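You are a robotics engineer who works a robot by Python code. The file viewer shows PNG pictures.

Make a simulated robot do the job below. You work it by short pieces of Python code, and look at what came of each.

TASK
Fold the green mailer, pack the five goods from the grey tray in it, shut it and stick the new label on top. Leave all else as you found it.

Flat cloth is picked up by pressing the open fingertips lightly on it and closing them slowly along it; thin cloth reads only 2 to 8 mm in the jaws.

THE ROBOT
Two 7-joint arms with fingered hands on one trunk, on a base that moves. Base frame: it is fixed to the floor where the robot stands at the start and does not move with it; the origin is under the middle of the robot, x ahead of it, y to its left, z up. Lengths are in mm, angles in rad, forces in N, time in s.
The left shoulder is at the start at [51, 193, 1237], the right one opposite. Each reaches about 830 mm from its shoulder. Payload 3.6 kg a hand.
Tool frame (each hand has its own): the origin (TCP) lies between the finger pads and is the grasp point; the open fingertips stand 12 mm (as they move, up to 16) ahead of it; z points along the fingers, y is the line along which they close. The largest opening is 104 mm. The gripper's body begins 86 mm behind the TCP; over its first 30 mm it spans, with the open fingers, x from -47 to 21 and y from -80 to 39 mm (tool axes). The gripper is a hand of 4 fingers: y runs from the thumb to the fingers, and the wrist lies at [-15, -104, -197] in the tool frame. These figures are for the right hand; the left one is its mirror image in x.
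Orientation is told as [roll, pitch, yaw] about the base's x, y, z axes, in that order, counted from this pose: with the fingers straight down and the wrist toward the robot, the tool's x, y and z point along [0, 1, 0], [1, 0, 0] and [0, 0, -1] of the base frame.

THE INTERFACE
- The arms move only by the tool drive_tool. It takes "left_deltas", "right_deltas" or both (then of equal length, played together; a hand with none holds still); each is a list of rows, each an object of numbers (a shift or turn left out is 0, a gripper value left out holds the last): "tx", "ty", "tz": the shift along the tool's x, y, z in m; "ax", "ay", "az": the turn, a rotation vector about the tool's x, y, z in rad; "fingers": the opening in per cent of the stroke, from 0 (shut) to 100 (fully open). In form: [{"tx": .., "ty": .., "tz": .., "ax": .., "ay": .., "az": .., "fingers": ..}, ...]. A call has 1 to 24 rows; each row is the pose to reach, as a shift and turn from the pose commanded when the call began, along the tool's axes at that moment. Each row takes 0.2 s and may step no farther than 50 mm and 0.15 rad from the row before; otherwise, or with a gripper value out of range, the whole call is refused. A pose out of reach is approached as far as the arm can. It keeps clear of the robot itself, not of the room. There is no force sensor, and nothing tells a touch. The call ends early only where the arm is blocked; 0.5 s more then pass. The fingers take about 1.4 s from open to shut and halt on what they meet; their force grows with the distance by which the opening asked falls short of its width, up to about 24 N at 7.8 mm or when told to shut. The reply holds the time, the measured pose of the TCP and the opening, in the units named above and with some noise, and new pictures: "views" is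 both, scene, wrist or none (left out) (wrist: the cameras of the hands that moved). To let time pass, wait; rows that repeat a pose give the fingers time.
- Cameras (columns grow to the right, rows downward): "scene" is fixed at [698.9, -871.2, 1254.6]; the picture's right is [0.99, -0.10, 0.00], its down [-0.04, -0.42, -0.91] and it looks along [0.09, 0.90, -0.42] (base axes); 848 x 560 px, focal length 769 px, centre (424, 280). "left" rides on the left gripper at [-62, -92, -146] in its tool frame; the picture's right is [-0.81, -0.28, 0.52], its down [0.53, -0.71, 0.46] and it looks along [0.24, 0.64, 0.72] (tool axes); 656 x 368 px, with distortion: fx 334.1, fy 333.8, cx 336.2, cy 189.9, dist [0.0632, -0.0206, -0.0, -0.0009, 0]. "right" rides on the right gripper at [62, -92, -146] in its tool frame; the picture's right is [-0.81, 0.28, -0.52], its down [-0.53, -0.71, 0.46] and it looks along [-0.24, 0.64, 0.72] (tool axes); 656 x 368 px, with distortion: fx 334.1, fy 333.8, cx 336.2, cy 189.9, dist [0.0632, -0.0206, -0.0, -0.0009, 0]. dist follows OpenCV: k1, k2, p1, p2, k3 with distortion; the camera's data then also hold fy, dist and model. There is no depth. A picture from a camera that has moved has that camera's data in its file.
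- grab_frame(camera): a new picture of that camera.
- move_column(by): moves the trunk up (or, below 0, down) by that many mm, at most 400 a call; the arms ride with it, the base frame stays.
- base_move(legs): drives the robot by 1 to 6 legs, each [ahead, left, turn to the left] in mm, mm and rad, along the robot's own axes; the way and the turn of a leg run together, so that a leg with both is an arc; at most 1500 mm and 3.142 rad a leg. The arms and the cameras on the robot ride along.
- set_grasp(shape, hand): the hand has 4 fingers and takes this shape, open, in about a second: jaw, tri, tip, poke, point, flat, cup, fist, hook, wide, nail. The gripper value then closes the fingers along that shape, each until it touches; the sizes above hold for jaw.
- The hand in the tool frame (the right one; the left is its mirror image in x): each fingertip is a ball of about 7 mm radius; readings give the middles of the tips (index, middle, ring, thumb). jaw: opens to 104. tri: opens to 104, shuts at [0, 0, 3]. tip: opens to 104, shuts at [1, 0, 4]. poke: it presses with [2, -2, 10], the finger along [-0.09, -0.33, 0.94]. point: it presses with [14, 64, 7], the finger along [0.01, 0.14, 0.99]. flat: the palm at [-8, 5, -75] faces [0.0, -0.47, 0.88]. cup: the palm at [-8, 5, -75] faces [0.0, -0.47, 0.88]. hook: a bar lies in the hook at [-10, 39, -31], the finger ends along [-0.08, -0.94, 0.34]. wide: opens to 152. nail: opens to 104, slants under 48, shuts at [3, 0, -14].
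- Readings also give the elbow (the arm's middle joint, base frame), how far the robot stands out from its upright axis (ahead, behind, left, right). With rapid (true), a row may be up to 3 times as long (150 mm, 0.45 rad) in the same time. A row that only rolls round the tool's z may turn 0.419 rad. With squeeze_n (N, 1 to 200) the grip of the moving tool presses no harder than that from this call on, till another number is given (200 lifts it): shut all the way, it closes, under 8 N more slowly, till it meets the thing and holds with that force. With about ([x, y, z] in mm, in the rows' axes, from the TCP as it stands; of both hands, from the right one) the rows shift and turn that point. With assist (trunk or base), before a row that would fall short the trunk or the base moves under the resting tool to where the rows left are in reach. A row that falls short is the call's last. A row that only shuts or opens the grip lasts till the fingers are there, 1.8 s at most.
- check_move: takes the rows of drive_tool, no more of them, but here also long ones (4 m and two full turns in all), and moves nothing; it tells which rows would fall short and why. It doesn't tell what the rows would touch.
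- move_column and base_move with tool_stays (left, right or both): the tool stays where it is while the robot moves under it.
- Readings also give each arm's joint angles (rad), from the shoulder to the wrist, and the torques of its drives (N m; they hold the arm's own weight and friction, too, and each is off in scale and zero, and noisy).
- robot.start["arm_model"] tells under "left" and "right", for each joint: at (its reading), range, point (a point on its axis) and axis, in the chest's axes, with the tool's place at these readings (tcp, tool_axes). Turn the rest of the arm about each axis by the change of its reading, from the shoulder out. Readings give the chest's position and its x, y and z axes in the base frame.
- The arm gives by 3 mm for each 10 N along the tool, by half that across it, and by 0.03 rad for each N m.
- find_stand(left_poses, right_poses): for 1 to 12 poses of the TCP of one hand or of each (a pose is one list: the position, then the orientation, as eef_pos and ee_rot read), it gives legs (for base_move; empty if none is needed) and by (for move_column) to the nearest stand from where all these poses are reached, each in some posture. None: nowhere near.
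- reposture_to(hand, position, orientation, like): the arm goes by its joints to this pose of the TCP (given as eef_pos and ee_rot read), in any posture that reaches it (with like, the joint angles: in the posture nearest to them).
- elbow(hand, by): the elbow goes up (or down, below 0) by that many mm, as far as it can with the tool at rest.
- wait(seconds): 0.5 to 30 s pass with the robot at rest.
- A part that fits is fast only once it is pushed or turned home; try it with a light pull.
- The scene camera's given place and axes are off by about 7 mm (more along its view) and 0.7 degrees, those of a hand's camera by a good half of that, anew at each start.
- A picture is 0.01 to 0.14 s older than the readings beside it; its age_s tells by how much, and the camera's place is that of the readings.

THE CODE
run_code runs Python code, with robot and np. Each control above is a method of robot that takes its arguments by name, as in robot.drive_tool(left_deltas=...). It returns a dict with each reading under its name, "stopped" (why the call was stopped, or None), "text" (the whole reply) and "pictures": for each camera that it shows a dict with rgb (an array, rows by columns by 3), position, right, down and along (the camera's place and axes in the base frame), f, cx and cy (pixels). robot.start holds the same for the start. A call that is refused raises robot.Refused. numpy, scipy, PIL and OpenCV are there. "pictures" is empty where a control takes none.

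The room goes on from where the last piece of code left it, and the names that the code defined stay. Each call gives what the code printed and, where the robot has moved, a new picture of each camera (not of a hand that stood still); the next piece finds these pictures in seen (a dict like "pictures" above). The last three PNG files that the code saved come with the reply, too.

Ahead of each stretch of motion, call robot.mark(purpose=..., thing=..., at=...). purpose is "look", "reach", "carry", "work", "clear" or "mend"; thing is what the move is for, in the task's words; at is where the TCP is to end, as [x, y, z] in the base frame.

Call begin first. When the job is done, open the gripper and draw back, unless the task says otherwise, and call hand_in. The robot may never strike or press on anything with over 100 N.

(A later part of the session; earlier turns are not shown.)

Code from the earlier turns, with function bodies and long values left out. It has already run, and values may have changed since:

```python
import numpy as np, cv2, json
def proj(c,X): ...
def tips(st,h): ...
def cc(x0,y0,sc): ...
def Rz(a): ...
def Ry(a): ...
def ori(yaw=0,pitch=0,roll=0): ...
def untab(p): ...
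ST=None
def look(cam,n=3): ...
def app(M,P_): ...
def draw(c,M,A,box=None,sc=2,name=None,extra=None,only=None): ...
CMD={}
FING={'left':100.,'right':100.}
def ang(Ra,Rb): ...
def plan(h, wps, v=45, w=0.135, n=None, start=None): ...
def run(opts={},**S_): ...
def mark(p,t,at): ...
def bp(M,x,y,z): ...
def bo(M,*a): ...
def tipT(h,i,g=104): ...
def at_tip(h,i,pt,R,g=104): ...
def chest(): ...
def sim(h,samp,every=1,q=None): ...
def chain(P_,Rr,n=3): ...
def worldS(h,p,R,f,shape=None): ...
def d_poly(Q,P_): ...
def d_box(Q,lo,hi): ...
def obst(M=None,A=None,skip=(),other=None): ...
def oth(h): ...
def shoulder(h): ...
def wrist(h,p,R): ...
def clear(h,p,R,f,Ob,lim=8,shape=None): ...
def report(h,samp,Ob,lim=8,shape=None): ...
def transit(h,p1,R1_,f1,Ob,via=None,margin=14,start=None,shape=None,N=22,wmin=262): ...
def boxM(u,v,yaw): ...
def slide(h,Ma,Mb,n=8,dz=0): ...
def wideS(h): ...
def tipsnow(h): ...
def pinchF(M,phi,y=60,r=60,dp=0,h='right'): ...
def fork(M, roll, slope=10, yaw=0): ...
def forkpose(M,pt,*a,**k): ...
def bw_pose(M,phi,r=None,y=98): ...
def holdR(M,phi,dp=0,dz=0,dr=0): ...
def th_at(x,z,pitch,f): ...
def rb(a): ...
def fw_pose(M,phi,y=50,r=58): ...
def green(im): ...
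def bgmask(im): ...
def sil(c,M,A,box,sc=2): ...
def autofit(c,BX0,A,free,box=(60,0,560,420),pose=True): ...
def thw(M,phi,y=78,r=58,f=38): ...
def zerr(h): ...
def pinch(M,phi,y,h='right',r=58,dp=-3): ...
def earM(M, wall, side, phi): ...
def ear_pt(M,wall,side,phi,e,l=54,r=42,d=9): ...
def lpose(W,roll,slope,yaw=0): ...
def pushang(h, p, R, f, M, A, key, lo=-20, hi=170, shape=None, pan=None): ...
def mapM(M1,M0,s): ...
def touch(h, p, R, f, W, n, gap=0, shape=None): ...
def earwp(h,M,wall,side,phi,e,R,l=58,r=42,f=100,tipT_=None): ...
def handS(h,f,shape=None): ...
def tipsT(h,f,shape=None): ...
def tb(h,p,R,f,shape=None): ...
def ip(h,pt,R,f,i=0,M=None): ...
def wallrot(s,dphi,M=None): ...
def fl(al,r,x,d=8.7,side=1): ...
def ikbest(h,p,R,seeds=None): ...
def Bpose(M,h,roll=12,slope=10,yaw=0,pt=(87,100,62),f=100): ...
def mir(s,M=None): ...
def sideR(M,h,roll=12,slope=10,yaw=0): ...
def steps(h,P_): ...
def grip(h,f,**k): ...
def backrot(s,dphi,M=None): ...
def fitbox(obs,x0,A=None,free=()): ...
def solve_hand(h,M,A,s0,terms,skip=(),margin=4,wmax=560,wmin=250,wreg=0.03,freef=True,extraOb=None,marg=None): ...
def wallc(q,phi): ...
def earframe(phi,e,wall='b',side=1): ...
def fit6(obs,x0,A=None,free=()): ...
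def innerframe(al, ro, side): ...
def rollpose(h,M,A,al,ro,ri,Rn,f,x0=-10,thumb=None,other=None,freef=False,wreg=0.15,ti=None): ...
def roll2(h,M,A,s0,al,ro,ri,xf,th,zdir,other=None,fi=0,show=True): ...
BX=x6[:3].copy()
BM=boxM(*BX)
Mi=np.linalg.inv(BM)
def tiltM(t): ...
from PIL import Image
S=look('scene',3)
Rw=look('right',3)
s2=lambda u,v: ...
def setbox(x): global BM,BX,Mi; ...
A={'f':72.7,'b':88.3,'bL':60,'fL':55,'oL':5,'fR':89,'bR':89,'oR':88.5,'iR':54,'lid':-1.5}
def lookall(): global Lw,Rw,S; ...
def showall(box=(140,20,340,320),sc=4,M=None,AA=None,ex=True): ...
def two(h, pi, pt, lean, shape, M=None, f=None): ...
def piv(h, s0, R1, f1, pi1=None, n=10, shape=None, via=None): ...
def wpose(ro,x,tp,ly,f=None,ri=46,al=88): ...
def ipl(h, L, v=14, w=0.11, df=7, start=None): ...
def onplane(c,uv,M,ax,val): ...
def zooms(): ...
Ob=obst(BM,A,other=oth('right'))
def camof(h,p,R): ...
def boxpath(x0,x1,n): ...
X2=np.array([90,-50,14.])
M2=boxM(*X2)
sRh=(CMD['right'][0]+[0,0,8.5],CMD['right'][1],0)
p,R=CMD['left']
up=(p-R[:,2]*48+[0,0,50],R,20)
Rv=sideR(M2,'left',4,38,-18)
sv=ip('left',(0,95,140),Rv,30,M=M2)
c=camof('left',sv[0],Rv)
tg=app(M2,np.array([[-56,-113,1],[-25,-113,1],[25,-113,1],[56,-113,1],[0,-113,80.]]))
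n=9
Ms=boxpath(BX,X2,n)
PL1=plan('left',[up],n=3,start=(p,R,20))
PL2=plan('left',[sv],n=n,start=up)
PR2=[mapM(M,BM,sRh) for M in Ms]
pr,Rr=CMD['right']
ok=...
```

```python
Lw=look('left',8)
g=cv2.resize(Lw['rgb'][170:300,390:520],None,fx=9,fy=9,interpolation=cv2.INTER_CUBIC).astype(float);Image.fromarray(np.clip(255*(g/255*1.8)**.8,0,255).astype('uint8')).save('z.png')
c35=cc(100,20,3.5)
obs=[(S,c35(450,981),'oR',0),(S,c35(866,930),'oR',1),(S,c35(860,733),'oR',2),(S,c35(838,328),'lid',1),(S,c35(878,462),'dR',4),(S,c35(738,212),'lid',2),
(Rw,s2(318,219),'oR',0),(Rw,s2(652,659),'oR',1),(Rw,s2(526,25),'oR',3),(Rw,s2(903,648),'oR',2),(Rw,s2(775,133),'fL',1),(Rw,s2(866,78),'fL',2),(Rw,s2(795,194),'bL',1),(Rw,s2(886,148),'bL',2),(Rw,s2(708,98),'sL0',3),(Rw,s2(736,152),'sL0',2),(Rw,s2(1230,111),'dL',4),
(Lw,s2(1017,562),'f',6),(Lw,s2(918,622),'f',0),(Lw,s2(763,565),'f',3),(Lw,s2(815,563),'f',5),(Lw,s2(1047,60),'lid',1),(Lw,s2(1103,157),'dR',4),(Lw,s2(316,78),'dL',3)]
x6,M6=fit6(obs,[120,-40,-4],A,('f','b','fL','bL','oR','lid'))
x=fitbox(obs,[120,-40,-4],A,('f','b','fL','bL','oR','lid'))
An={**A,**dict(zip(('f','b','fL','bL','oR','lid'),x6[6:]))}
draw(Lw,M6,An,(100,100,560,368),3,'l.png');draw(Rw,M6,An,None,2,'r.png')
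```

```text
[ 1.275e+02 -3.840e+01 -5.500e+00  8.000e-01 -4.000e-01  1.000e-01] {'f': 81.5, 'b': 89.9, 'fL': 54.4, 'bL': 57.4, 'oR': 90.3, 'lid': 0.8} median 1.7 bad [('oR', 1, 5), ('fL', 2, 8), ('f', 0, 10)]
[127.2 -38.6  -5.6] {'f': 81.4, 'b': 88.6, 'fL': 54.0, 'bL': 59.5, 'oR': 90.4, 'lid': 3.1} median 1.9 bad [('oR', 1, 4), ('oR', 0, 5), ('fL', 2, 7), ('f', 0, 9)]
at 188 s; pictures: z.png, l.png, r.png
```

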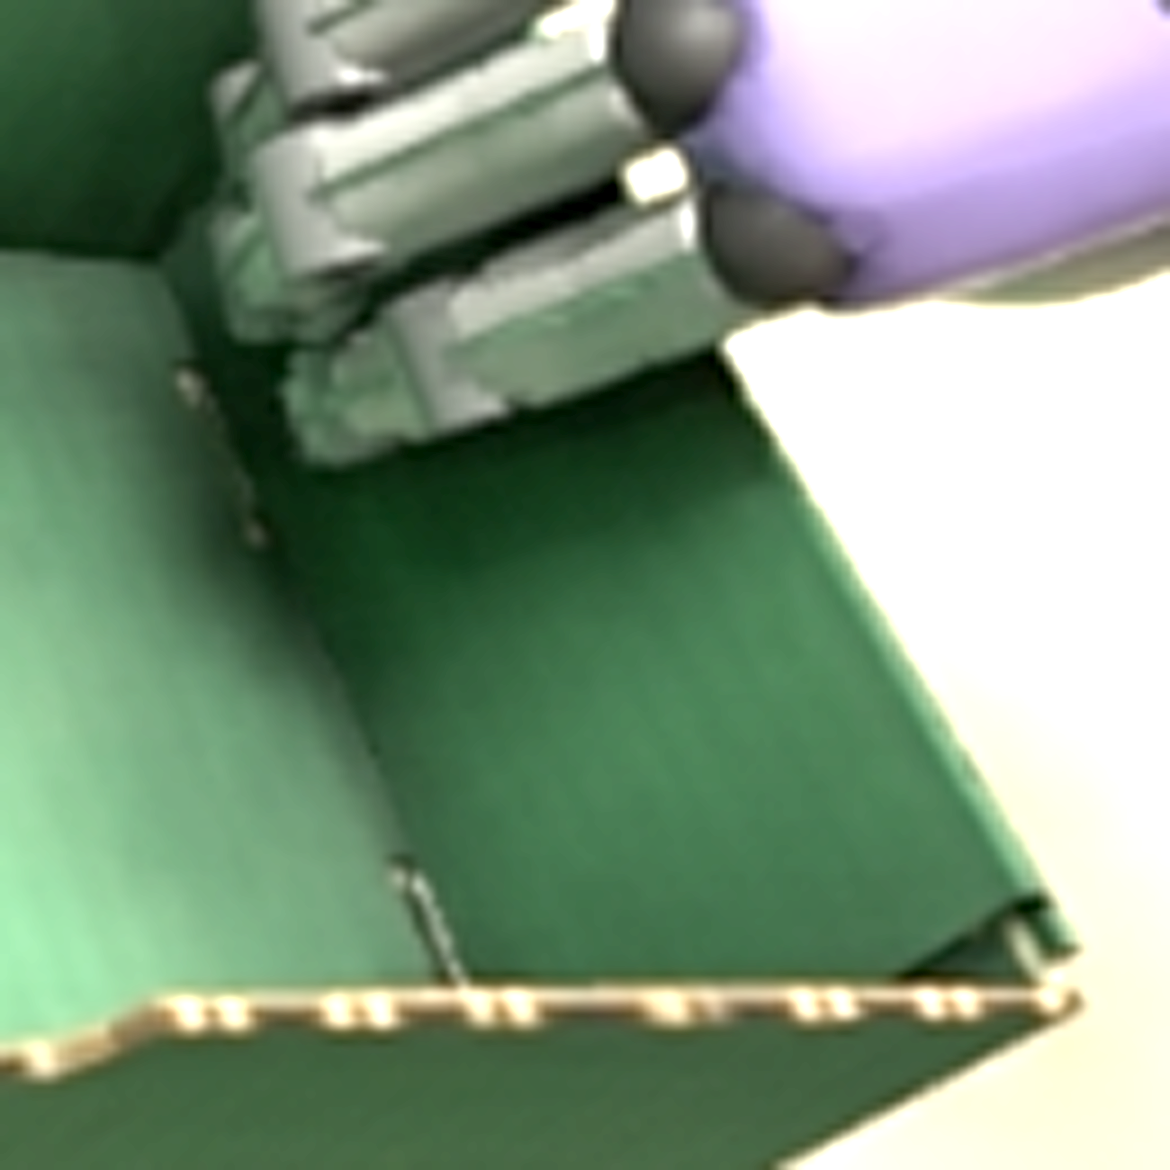

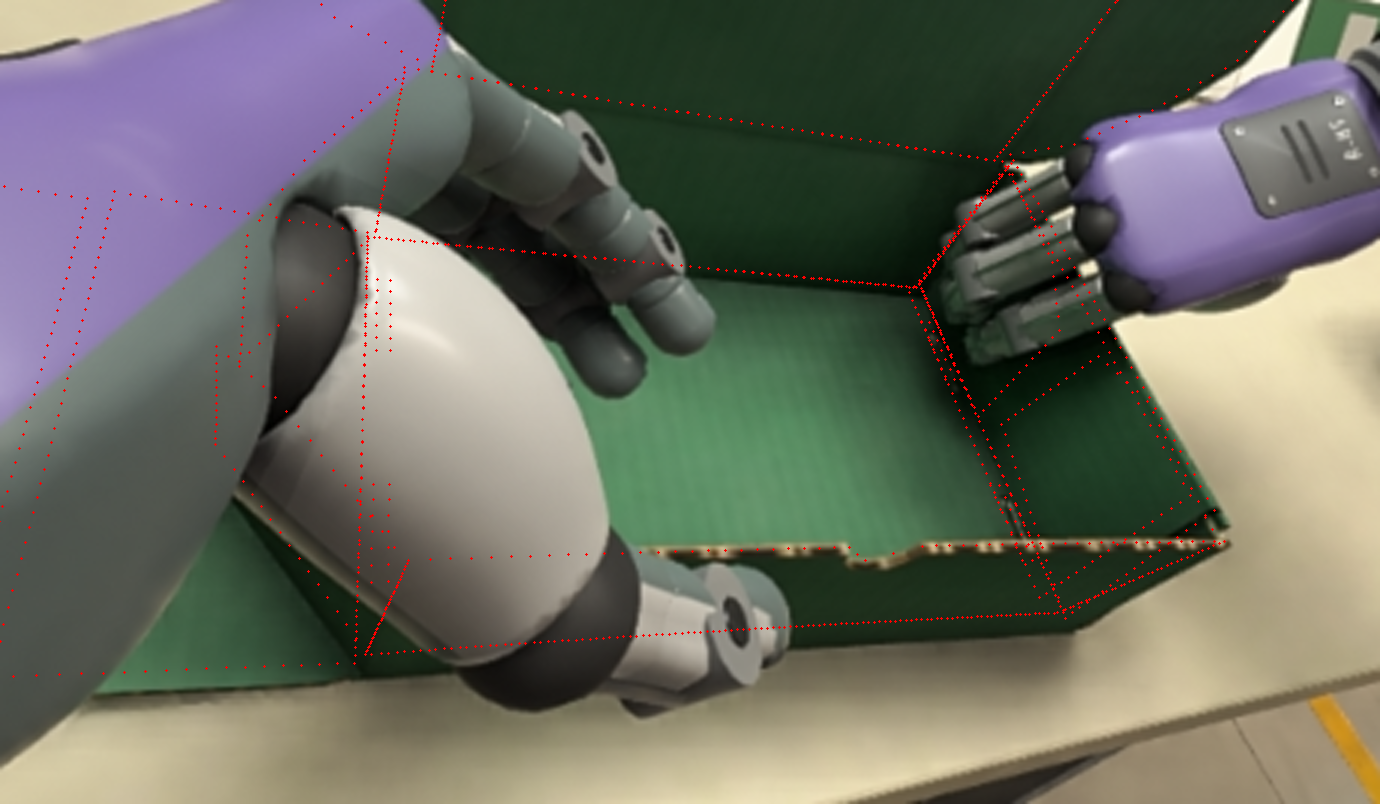

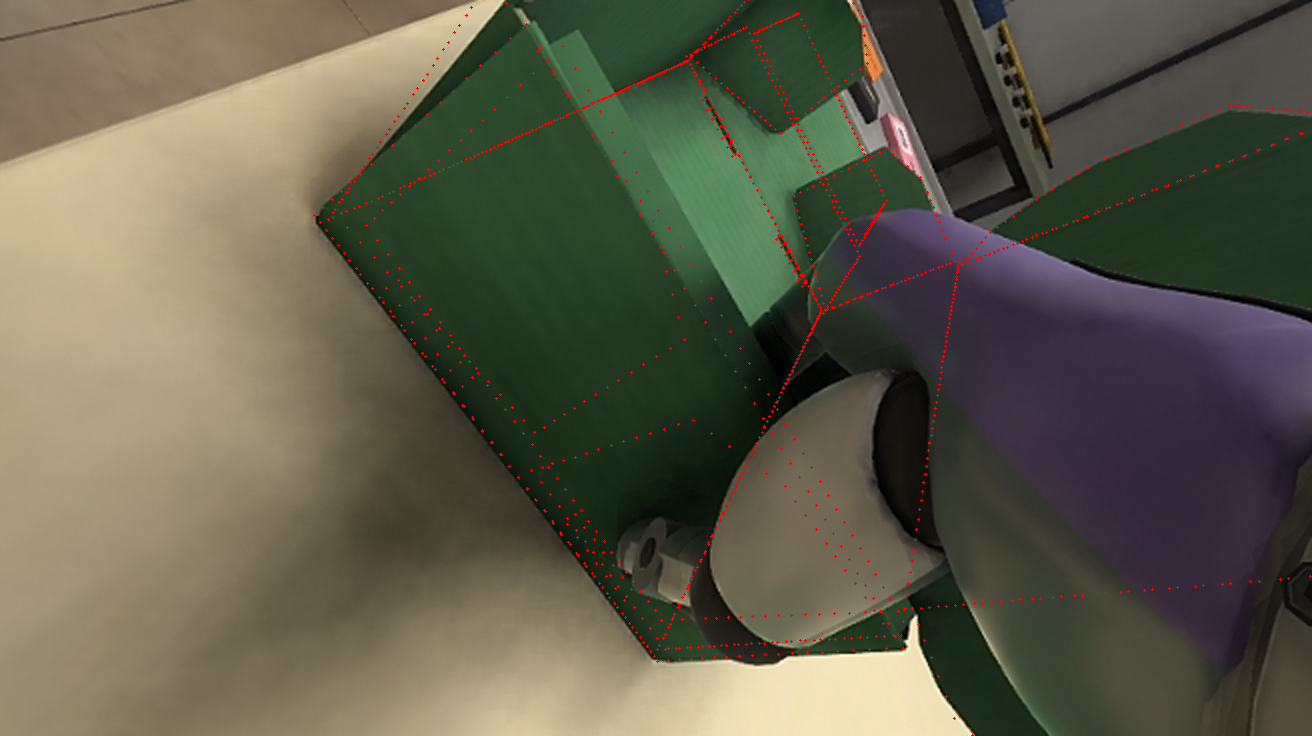

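```python
def upd(r):
    global ST; ST=r
    ex=[k for k in r if k not in KEYS0]
    if ex: print('EXTRA',{k:r[k] for k in ex})
    tl=[l for l in r['text'].split('\n') if not any(l.startswith(k) for k in KEYS0)]
    if tl: print('TEXT',tl)
    return r
KEYS0=set(ST.keys());print(len(KEYS0));upd(ST)
setbox([127.3,-38.5,-5.5]);A.update(f=83,b=89.5,fL=54,bL=58,oR=90,lid=1)
Rw=look('right',6);S=look('scene',6)
g=cv2.resize(Rw['rgb'][0:70,235:335],None,fx=11,fy=11,interpolation=cv2.INTER_CUBIC);Image.fromarray(np.clip(g*1.5,0,255).astype('uint8')).save('z.png')
g=cv2.resize(S['rgb'][215:250,300:360],None,fx=18,fy=18,interpolation=cv2.INTER_CUBIC);Image.fromarray(np.clip(g*2.,0,255).astype('uint8')).save('z2.png')
g=cv2.resize(Lw['rgb'][195:290,398:460],None,fx=13,fy=13,interpolation=cv2.INTER_LANCZOS4).astype(float);Image.fromarray(np.clip(255*(g/255*2.4)**.8,0,255).astype('uint8')).save('z3.png')
print(app(Mi,Rw['position']).round(),app(Mi,Lw['position']).round(),app(Mi,S['position']).round())
```

```text
27
[[ -51. -231.  148.]] [[-189.  146.  281.]] [[  -85. -1035.   448.]]
at 188 s; pictures: z.png, z2.png, z3.png
```

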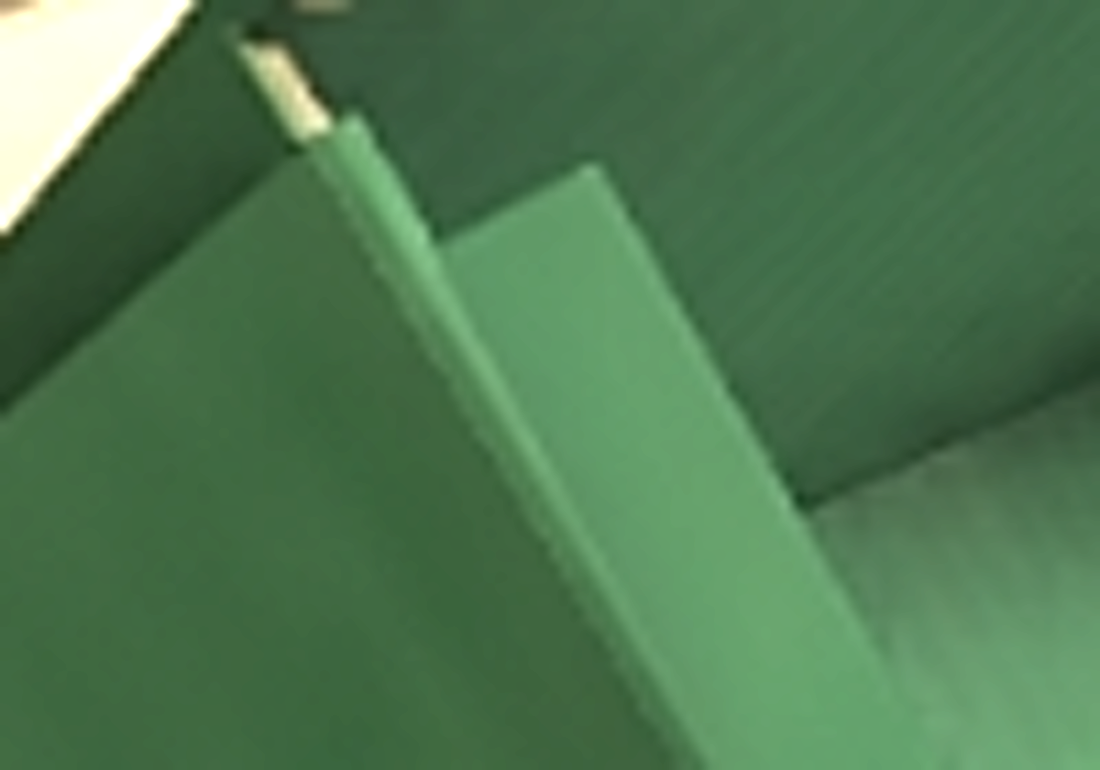

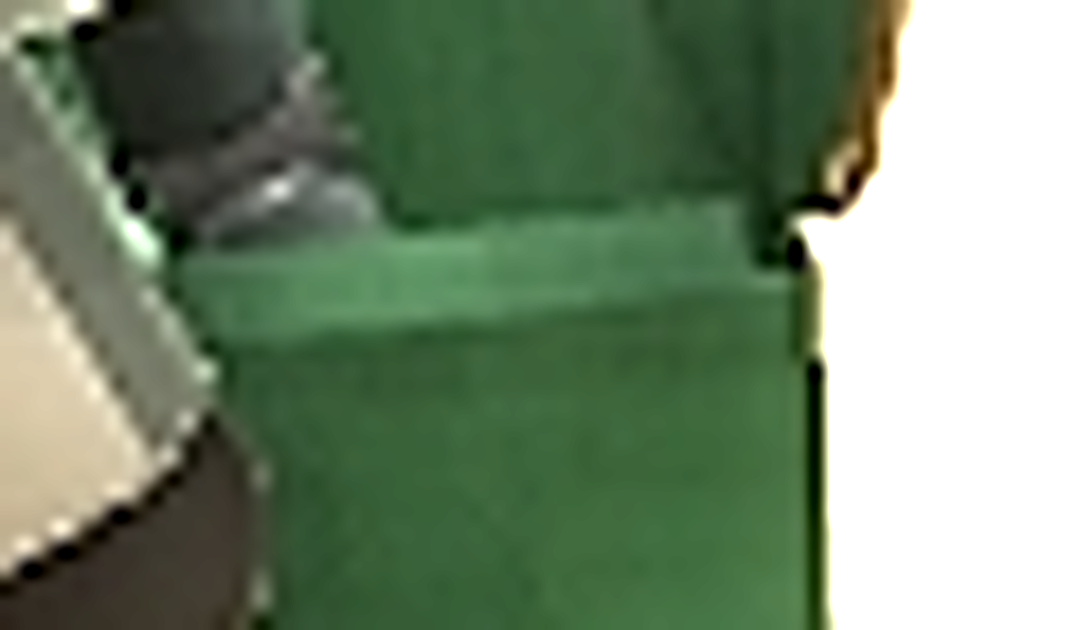

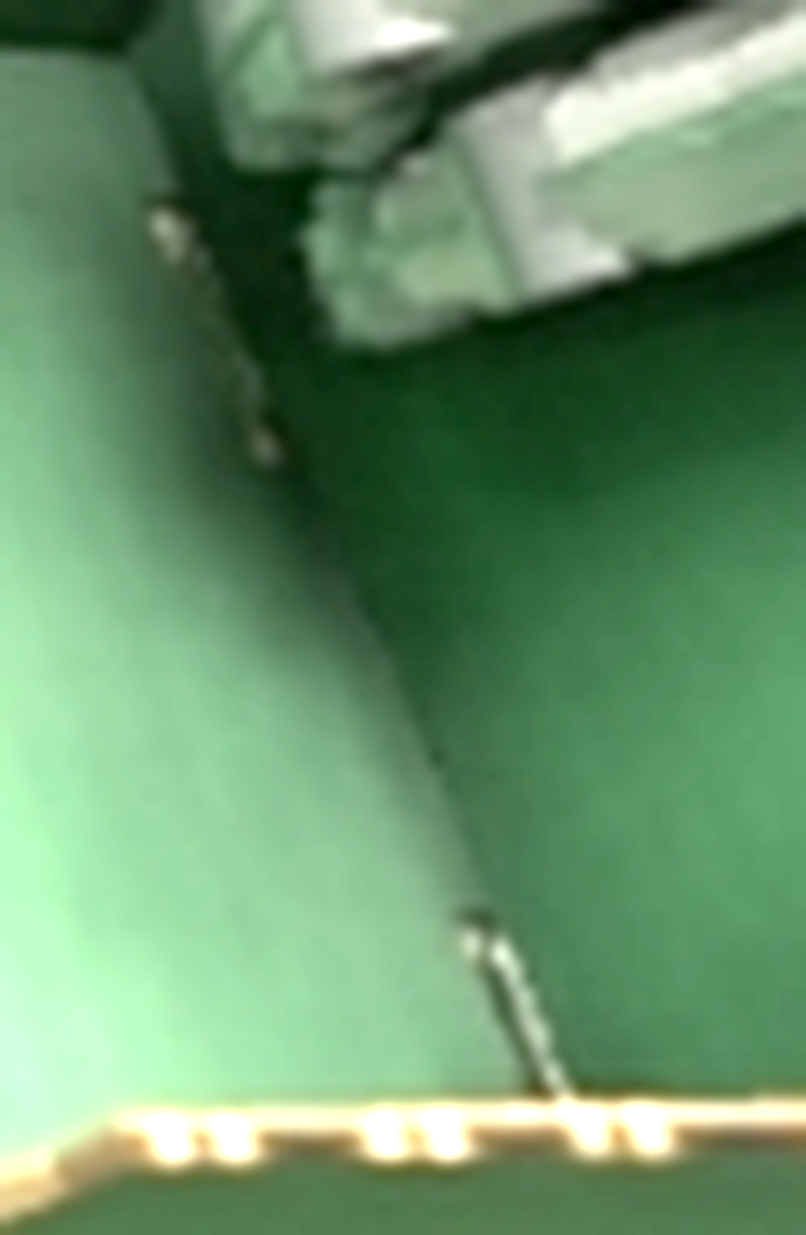

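```python
print([k for k in KEYS0 if 'eef' not in k and 'joint ' not in k])
c11=cc(235,0,11)
for uv in [(437,248),(595,165)]: print(onplane(Rw,c11(*uv),BM,0,-73).round(1))
for uv in [(305,145),(355,117)]: print(onplane(Rw,c11(*uv),BM,0,-78).round(1))
print(app(Mi,tips(ST,'right')).round())
Ob=obst(BM,A,other=oth('right'))
tg=app(BM,np.array([[-56,-113,1],[-25,-113,1],[25,-113,1],[56,-113,1]]))
def palmR(M,h,slope,yaw,roll=0):
    # palm down; fingers point along yaw (deg from +x), sloping down; roll about the tool's z
    return M[:3,:3]@ori(yaw,slope-90,0)@Rz(roll)
for slope,yaw,roll in [(50,-70,0),(60,-70,0),(60,-50,0),(65,-60,0),(55,-55,20),(55,-55,-20),(70,-70,0),(60,-85,0)]:
    R=palmR(BM,'left',slope,yaw,roll);s=ip('left',(-50,-115.5,89),R,16);c=camof('left',s[0],R)
    print((slope,yaw,roll),tb('left',*s),'cam',app(Mi,c['position']).round(),proj(c,tg).round().astype(int).tolist(),clear('left',*s,Ob,25),'da %.2f'%ang(R,CMD['left'][1]))
    print('     ',ikbest('left',s[0],R,[ST['left_joint angles']]))
```

```text
['right_ee_rot', 'pictures', 'chest position', 'right_shape', 'left_shape', 'text', 'left_ee_rot', 'robot x, y, heading', 'trunk travel left (down, up)', 'right_finger_gap', "right joints allow a turn about the tool's z of", 'right_elbow', 'time', "left joints allow a turn about the tool's z of", 'right_fingertips', 'left_fingertips', 'chest axes', 'stands out', 'left_elbow', 'stopped', 'left_finger_gap']
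[ -73.  -122.2   81.4]
[ -73.  -116.7   84.6]
[ -78.  -120.    77.8]
[ -78.  -118.6   79. ]
[[  20. -107.   31.]
 [  36. -107.   38.]
 [  49. -106.   46.]
 [  27. -125.   34.]]
(50, -70, 0) [[-50, -116, 89], [-34, -110, 89], [-19, -103, 93], [-55, -84, 65]] cam [[-167.   33.  129.]] [[421, 340], [380, 348], [325, 359], [296, 365]] W410 f:th_5 12, fR:f0_9 4, oR:f0_9 4, iR:f0_9 3, other:f2_6 -25 da 1.44
      [ 1.12  0.48 -0.86  1.73  1.61 -0.63 -0.84] e0/0.00 m0.78 j4 W410 elb[-173.  276.  128.]
(60, -70, 0) [[-50, -116, 89], [-34, -110, 89], [-19, -103, 93], [-56, -81, 70]] cam [[-164.   24.  160.]] [[418, 323], [377, 330], [324, 339], [295, 344]] W398 f:th_6 15, fR:f0_9 4, oR:f0_9 4, iR:f0_9 3, other:f2_5 -29 da 1.45
      [ 1.26  0.5  -0.96  1.77  1.4  -0.72 -0.53] e0/0.00 m0.74 j4 W398 elb[-146.  278.  154.]
(60, -50, 0) [[-50, -116, 89], [-37, -105, 89], [-25, -93, 93], [-68, -85, 70]] cam [[-205.  -23.  160.]] [[416, 326], [381, 319], [337, 310], [316, 306]] W326 f:th_6 1, fR:f0_9 4, oR:f0_9 4, iR:f0_9 3, other:f2_6 -18 da 1.24
      [ 1.17  0.52 -1.01  2.01  0.6  -0.72  0.28] e0/0.00 m0.50 j4 W326 elb[-167.  283.  137.]
(65, -60, 0) [[-50, -116, 89], [-35, -107, 89], [-22, -98, 93], [-63, -81, 73]] cam [[-183.   -4.  175.]] [[415, 315], [377, 315], [328, 314], [303, 314]] W359 f:th_7 10, fR:f0_9 4, oR:f0_9 4, iR:f0_9 3, other:f2_5 -26 da 1.34
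      [ 1.29  0.52 -1.02  1.91  0.99 -0.76 -0.04] e0/0.00 m0.61 j4 W359 elb[-142.  282.  160.]
(55, -55, 20) [[-50, -116, 89], [-34, -110, 92], [-20, -104, 99], [-51, -81, 70]] cam [[-171.   28.  137.]] [[442, 313], [404, 328], [353, 349], [328, 359]] W386 f:th_5 17, fR:f0_9 4, oR:f0_9 4, iR:f0_9 3, other:f2_6 -25 da 1.62
      [ 1.27  0.55 -1.04  1.82  1.38 -0.57 -0.69] e0/0.00 m0.69 j4 W386 elb[-150.  292.  160.]
(55, -55, -20) [[-50, -116, 89], [-40, -103, 86], [-30, -89, 86], [-75, -93, 68]] cam [[-215.  -43.  160.]] [[390, 343], [361, 324], [326, 301], [309, 290]] W310 f:th_7 -7, fR:f0_9 4, oR:f0_9 4, iR:f0_9 3, other:f1_4 -12 da 0.98
      [ 1.03  0.48 -0.95  2.06  0.31 -0.73  0.63] e0/0.00 m0.45 j4 W310 elb[-196.  273.  109.]
(70, -70, 0) [[-50, -116, 89], [-34, -110, 89], [-19, -104, 93], [-57, -78, 77]] cam [[-158.   10.  189.]] [[413, 305], [374, 311], [321, 320], [293, 324]] W397 f:th_7 18, fR:f0_9 4, oR:f0_9 4, iR:f0_9 3, other:f2_5 -31 da 1.47
      [ 1.38  0.47 -1.02  1.77  1.28 -0.88 -0.34] e0/0.00 m0.74 j4 W397 elb[-121.  268.  176.]
(60, -85, 0) [[-50, -116, 89], [-33, -114, 89], [-17, -112, 93], [-47, -80, 70]] cam [[-124.   49.  160.]] [[419, 320], [377, 338], [318, 363], [285, 378]] W462 fR:f0_9 4, oR:f0_9 4, iR:f1_9 3, other:f2_5 -29 da 1.63
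      [ 1.27  0.35 -0.8   1.52  1.66 -1.05 -0.96] e0/0.00 m0.75 j2 W462 elb[-132.  237.  147.]
at 188 s; pictures: none, as the robot has not moved
```

```python
print((BM[:3,:3].T@CMD['right'][1]).round(2),app(Mi,CMD['right'][0]).round(1),ST['right_fingertips'])
def sideP(M,h,tilt,yaw,pt):
    # pinch on a side wall: y_tool toward the box's middle; tilt: hand leans to the front
    sg=1 if h=='right' else -1
    y=np.array([0,sg,0.]);z=np.array([0,0,-1.]);R=Rz(yaw)@Ry(-tilt)@np.array([np.cross(y,z),y,z]).T
    return bp(M,pt[0],-sg*abs(pt[1]),pt[2]),M[:3,:3]@R
for yaw in (0,9,18):
  for tilt in (20,30,40,50):
    for z in np.arange(60,8,-1.):
        p,R=sideP(BM,'right',tilt,yaw,(26,116.5,z));Q,r,lab=worldS('right',p,R,4)
        # add the palm plane as points
        pts=np.array([[x_,5+t*.88,-75+t*.47] for x_ in (-30,-10,10,18) for t in (-15,-8,0,8,16)]);Q=np.r_[Q,pts@R.T+p];r=np.r_[r,np.zeros(len(pts))];lab=lab+['P%s'%a.round() for a in pts]
        Qb=app(Mi,Q);d=np.sqrt((np.maximum(abs(Qb[:,1]+116)-4,0))**2+np.maximum(Qb[:,2]-83,0)**2+np.maximum(abs(Qb[:,0])-73,0)**2)-r
        d[Qb[:,2]<76]=99
        if d.min()<=0.01: i=d.argmin();print(yaw,tilt,'tcp z',z,lab[i],Qb[i].round(),clear('right',p,R,4,obst(BM,A,skip=('oR','iR','fR','bR')),12));break
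Q,r,lab=worldS('right',*CMD['right'],4)
im=draw(Lw,None,None,(390,90,656,240),5)
for q_,r_ in zip(Q,r):
    u,v=proj(Lw,q_)[0];z=(q_-Lw['position'])@Lw['along'];cv2.circle(im,(int((u-390+.5)*5),int((v-90+.5)*5)),int(r_*334/z*5),(255,255,0),1)
Image.fromarray(im).save('l.png')
```

```text
[[-0.91 -0.25  0.32]
 [-0.22  0.97  0.12]
 [-0.34  0.04 -0.94]] [[  27.2 -114.4   35.6]] [[6.0, 9.9, 3.7], [-11.0, 6.5, 2.6], [-26.3, 4.5, -1.0], [2.6, -9.6, 1.2]]
0 20 tcp z 15.0 P[ 18.  -2. -79.] [ -18. -119.   83.] W430 table:f0_9 4, base:f0_9 1
0 30 tcp z 23.0 P[ 18.  -2. -79.] [ -29. -119.   82.] W395 table:f0_9 11, base:f0_9 8
0 40 tcp z 60.0 f2_9 [  47. -105.   77.] W356 
0 50 tcp z 60.0 f2_9 [  43. -105.   81.] W335 
9 20 tcp z 18.0 P[ 18.   5. -75.] [ -17. -118.   82.] W452 table:f0_9 7, base:f0_9 4
9 30 tcp z 30.0 P[ 18.  12. -71.] [ -26. -113.   83.] W415 
9 40 tcp z 40.0 P[ 18.  12. -71.] [ -35. -114.   83.] W385 
9 50 tcp z 51.0 P[ 18.  12. -71.] [ -41. -115.   83.] W362 
18 20 tcp z 22.0 P[ 18.  12. -71.] [ -17. -118.   83.] W474 table:f0_9 11, base:f0_9 8
18 30 tcp z 33.0 P[ 18.  19. -67.] [ -27. -114.   82.] W440 
18 40 tcp z 46.0 f0_1 [ -31. -102.   85.] W410 
18 50 tcp z 59.0 f0_1 [ -36. -104.   89.] W387
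at 188 s; pictures: l.png
```

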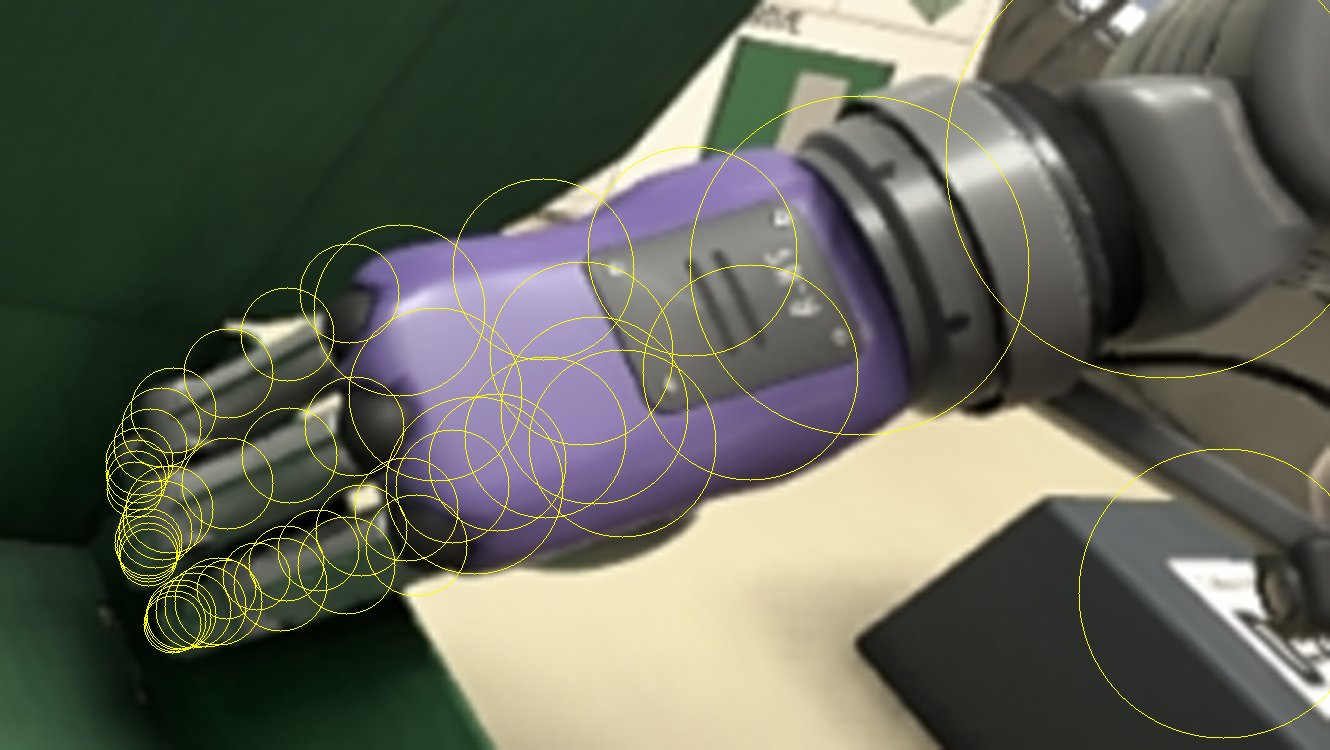

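```python
s0=(*CMD['right'],0)
X2=np.array([90,-50,14.]);M2=boxM(*X2);n=6;Ms=boxpath(BX,X2,n)
PR=[mapM(M,BM,s0) for M in Ms]
for b,M in zip(PR,Ms): print(clear('left',*CMD['left'],FING['left'],obst(M,A,other=worldS('right',*b)),35),'|',clear('right',*b,obst(),40))
def tiltH(s,M,deg,dz=0): return (s[0]+[0,0,dz],M[:3,:3]@Ry(-deg)@M[:3,:3].T@s[1],*s[2:])
PT=[tiltH(PR[-1],M2,d,dz) for d,dz in ((6,-1),(12,-2),(17,-3),(21,-4))]
sim('right',PR+PT,3);print(clear('right',*PT[-1],obst(),60))
mark('carry','green mailer turned for its left side',PR[-1][0])
ok=run(right=PR)
mark('work','green mailer: top of the right wall pressed down',PT[-1][0])
ok=ok and run(dict(squeeze_n=5),right=PT)
print(app(np.linalg.inv(M2),tips(ST,'right')).round(1),ST['right_fingertips'],ST['right_joint torques'])
lookall();showall(box=(100,20,420,320),sc=3.5,M=M2,AA=A)
```

```text
W293  | W477 table:f0_9 24
W293  | W486 table:f0_9 24
W293  | W495 table:f0_9 24
W293  | W504 table:f0_9 24
W293  | W513 table:f0_9 24
W293  | W521 table:f0_9 24
  1 [ 1.3   0.58 -0.69  1.45  1.46 -1.31 -1.41] e0 m0.70 j6 elb [-146. -390.  176.] wr [ 116. -276.  224.]
  4 [ 1.41  0.59 -0.82  1.33  1.62 -1.35 -1.61] e0 m0.66 j6 elb [-129. -390.  198.] wr [ 137. -279.  224.]
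  7 [ 1.42  0.62 -0.88  1.35  1.68 -1.3  -1.77] e0 m0.70 j6 elb [-132. -399.  202.] wr [ 132. -282.  219.]
  10 [ 1.25  0.71 -0.79  1.55  1.62 -1.08 -1.9 ] e0 m0.92 j6 elb [-171. -423.  181.] wr [  87. -293.  199.]
W457 table:f0_9 19
right err [ 0.7 -1.9  0.1] ang 0.007 gap 6.9 q [ 1.38  0.49 -0.67  1.25  1.53 -1.52 -1.74] elb [-123. -366.  184.]
right err [ 0.  -2.6  0.9] ang 0.005 gap 8.4 q [ 1.14  0.61 -0.56  1.55  1.48 -1.24 -1.9 ] elb [-179. -398.  151.]
[[  22.5 -109.5   25.2]
 [  34.1 -106.2   36.6]
 [  45.1 -106.5   49.7]
 [  32.5 -128.8   33.4]] [[6.1, 8.5, 3.8], [-10.5, 8.3, 2.9], [-26.9, 4.6, -0.1], [-2.3, -13.0, 1.7]] [10.49, 5.23, 5.61, 6.79, 0.34, 0.41, -0.01]
at 191 s; pictures: scene, right, s.png, r.png, l.png
```

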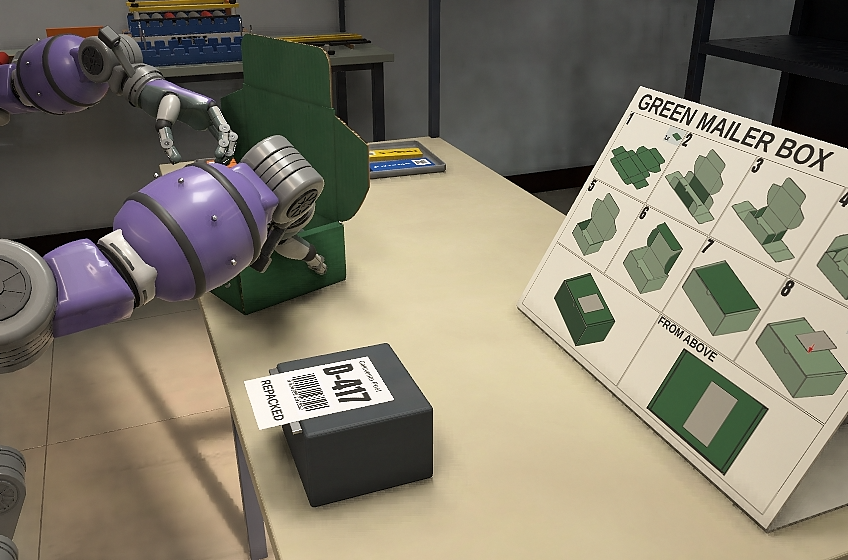

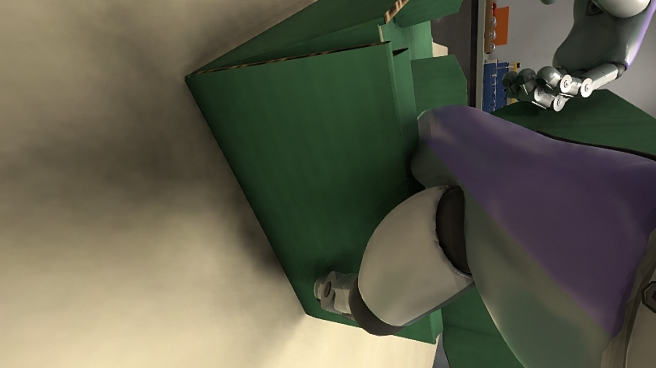

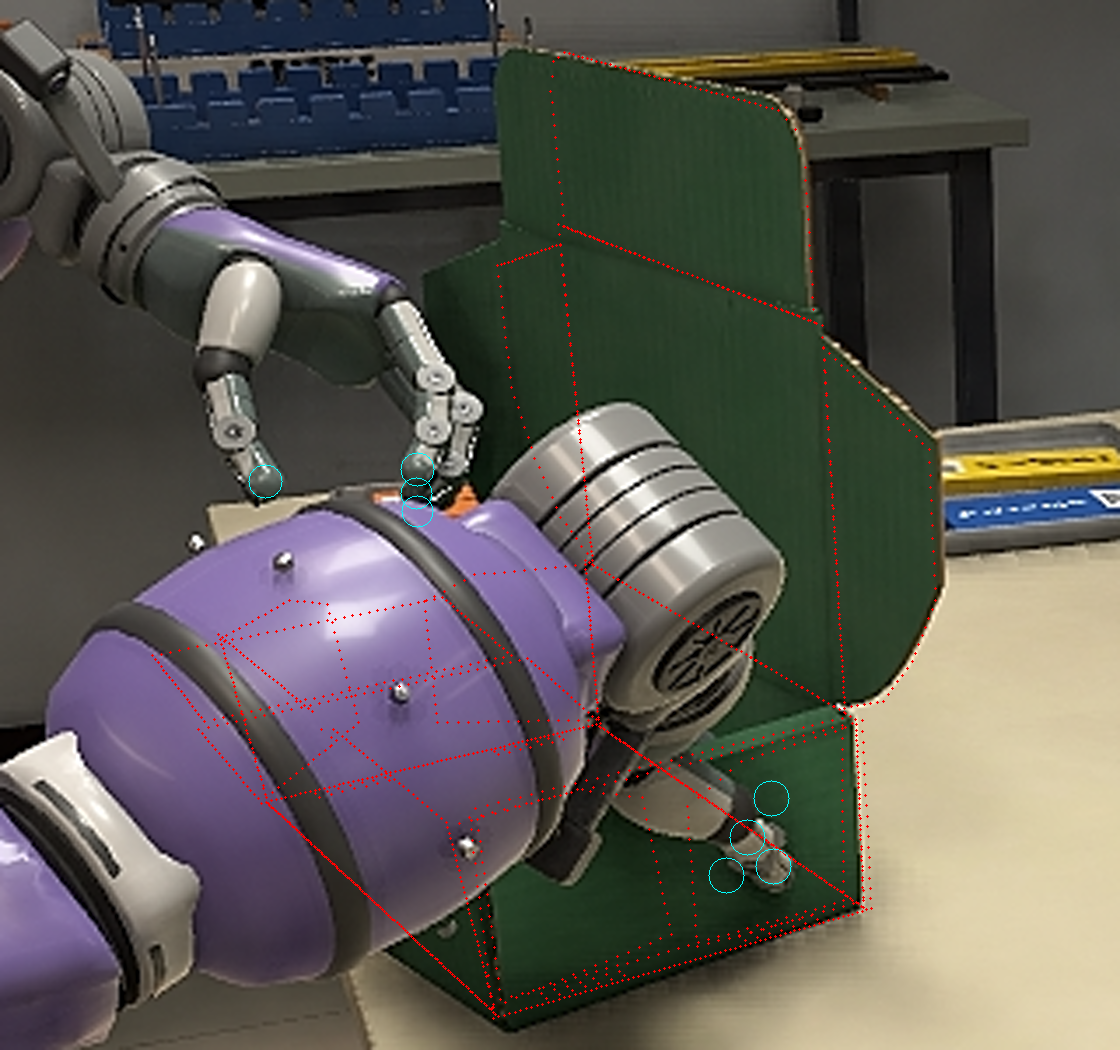

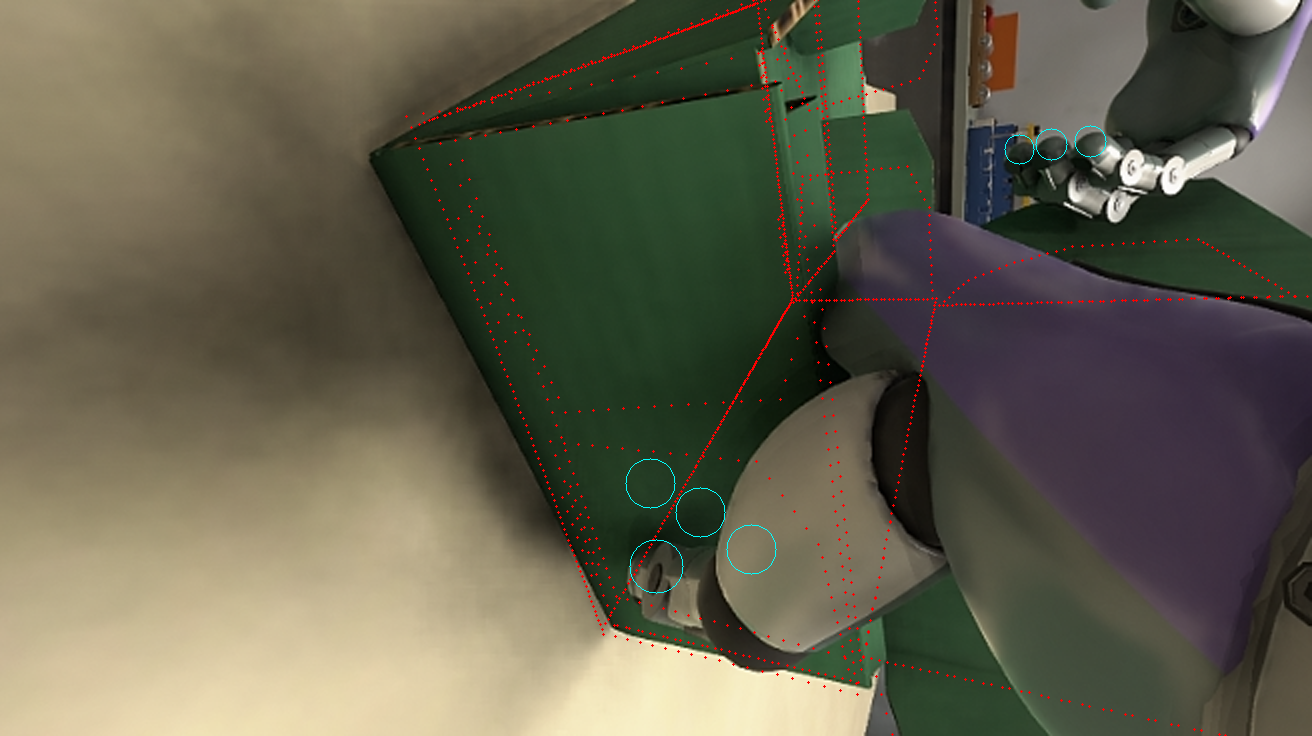

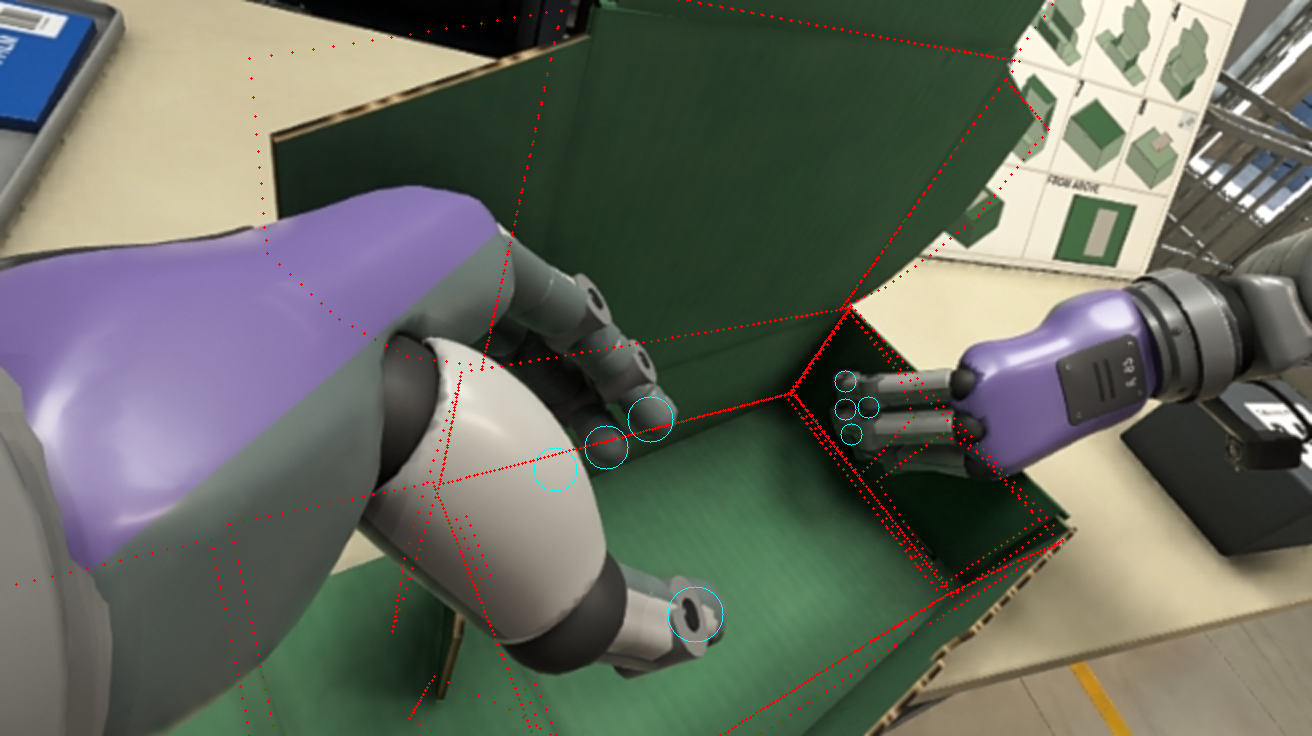

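```python
obs=[(S,c35(510,1031),'oR',0),(S,c35(862,908),'oR',1),(S,c35(856,712),'oR',2),(S,c35(820,312),'lid',1),(S,c35(942,432),'dR',4),(S,c35(502,224),'lid',2),(S,c35(424,273),'dL',4),
(Rw,s2(373,158),'oR',0),(Rw,s2(612,626),'oR',1),(Rw,s2(772,87),'oR',3),(Rw,s2(870,687),'oR',2),(Rw,s2(778,40),'f',6),(Rw,s2(911,110),'bL',2),(Rw,s2(1213,180),'dL',4),
(Lw,s2(1072,530),'f',6),(Lw,s2(274,134),'dL',4),(Lw,s2(598,4),'lid',2),(Lw,s2(850,305),'b',1),(Lw,s2(442,698),'bL',1),(Lw,s2(458,618),'bL',2)]
fr=('f','b','bL','oR','lid')
x6,M6=fit6(obs,[85,-55,20],A,fr)
x=fitbox(obs,[85,-55,20],A,fr)
An={**A,**dict(zip(fr,x[3:]))};Mn=boxM(*x[:3])
print(clear('left',*CMD['left'],FING['left'],obst(Mn,An),40));print(app(np.linalg.inv(Mn),tips(ST,'right')).round(1))
def zoomL(box,sc,gain=2.4,name='z3.png',c=None):
    c=Lw if c is None else c;x0,y0,x1,y1=box
    g=cv2.resize(c['rgb'][y0:y1,x0:x1],None,fx=sc,fy=sc,interpolation=cv2.INTER_LANCZOS4).astype(float);Image.fromarray(np.clip(255*(g/255*gain)**.8,0,255).astype('uint8')).save(name)
Lw=look('left',8);zoomL((390,185,545,305),8,3);zoomL((365,10,445,200),6,1.6,'z.png',Rw)
```

```text
[ 79.8 -57.7  20.7   2.   -0.   -0.1] {'f': 85.1, 'b': 87.9, 'bL': 61.3, 'oR': 88.9, 'lid': 2.7} median 2.1 bad [('oR', 0, 6), ('f', 6, 5), ('dL', 4, 5), ('lid', 2, 4), ('b', 1, 4), ('bL', 2, 4)]
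[ 81.8 -56.3  20.3] {'f': 83.9, 'b': 87.7, 'bL': 62.9, 'oR': 92.0, 'lid': 4.0} median 3.0 bad [('oR', 2, 7), ('f', 6, 9), ('f', 6, 4), ('dL', 4, 5), ('lid', 2, 8), ('b', 1, 6), ('bL', 1, 4)]
W293 lid:f0_3 19, bL:f2_9 39, dL:palm 10
[[  20.4 -108.3   25.2]
 [  32.3 -106.2   36.6]
 [  43.2 -107.7   49.7]
 [  28.2 -128.5   33.4]]
at 191 s; pictures: z3.png, z.png
```

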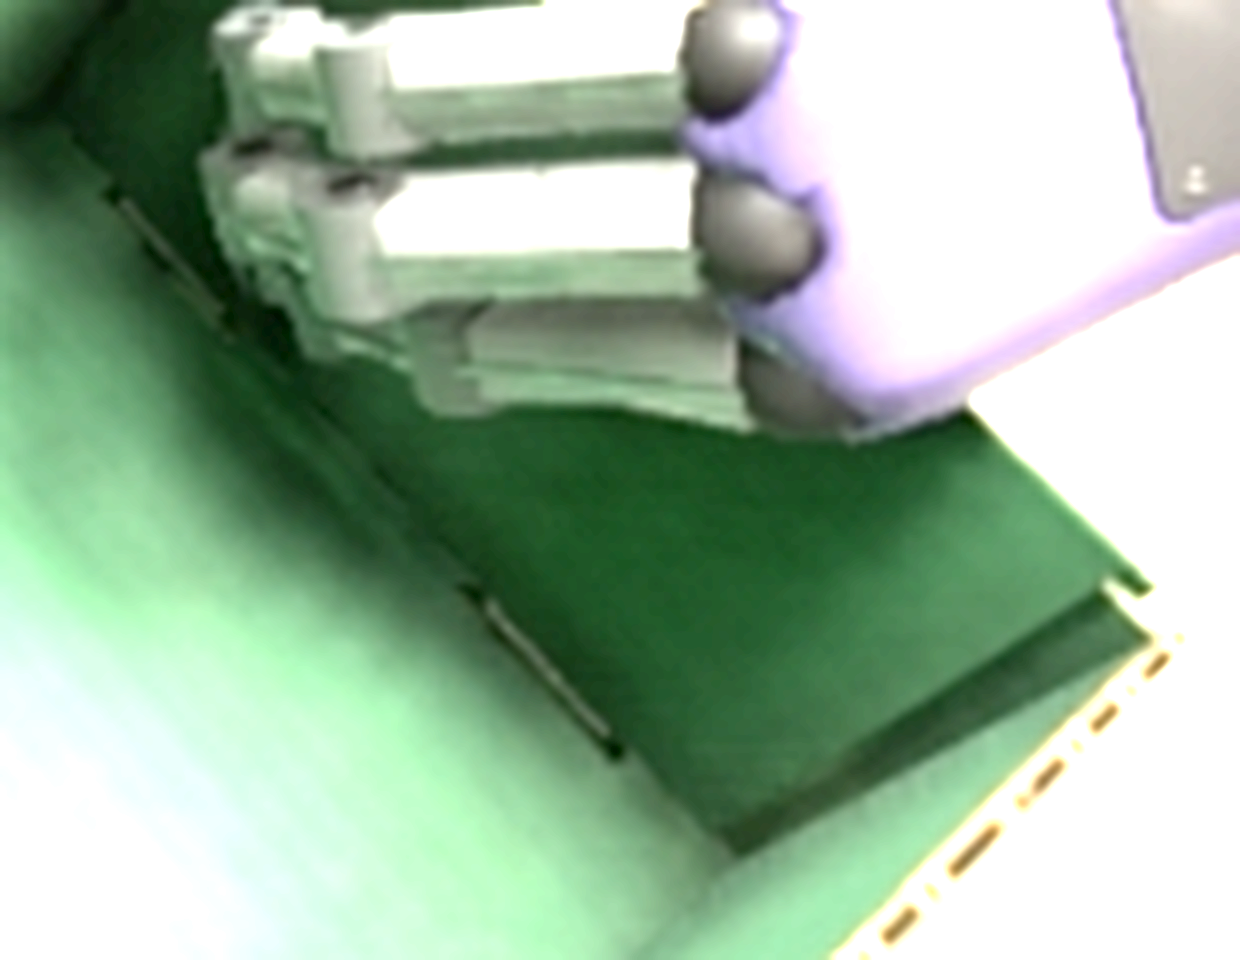

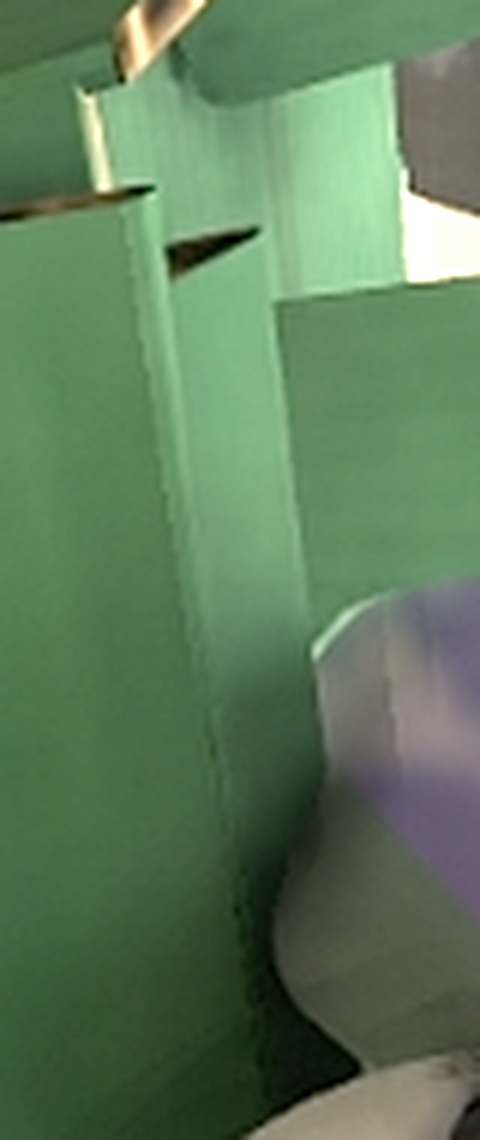

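```python
setbox([81,-57,20.5]);A.update(f=84,b=88,lid=2.5,bL=60)
p,R=CMD['right'];tq0=np.array(ST['right_joint torques'])
P_=[(p-[0,0,d],R,0) for d in (3,6,8.5,10.5)]
mark('work','green mailer: top of the right wall pressed down',P_[-1][0])
ok=run(right=P_)
print(app(Mi,tips(ST,'right')).round(1),np.array(ST['right_joint torques'])-tq0)
lookall();Lw=look('left',8);zoomL((390,185,545,305),8,3);zoomL((365,10,445,200),6,1.6,'z.png',Rw)
```

```text
right err [ 0.1 -1.2  5.8] ang 0.010 gap 7.8 q [ 1.14  0.6  -0.57  1.54  1.47 -1.23 -1.91] elb [-178. -399.  150.]
[[  22.2 -106.8   19.6]
 [  35.3 -105.6   30.2]
 [  43.9 -104.8   43.7]
 [  28.6 -127.2   26.8]] [-4.1   0.04 -4.26 -3.96 -1.53 -1.42 -0.09]
at 193 s; pictures: scene, right, z3.png, z.png
```

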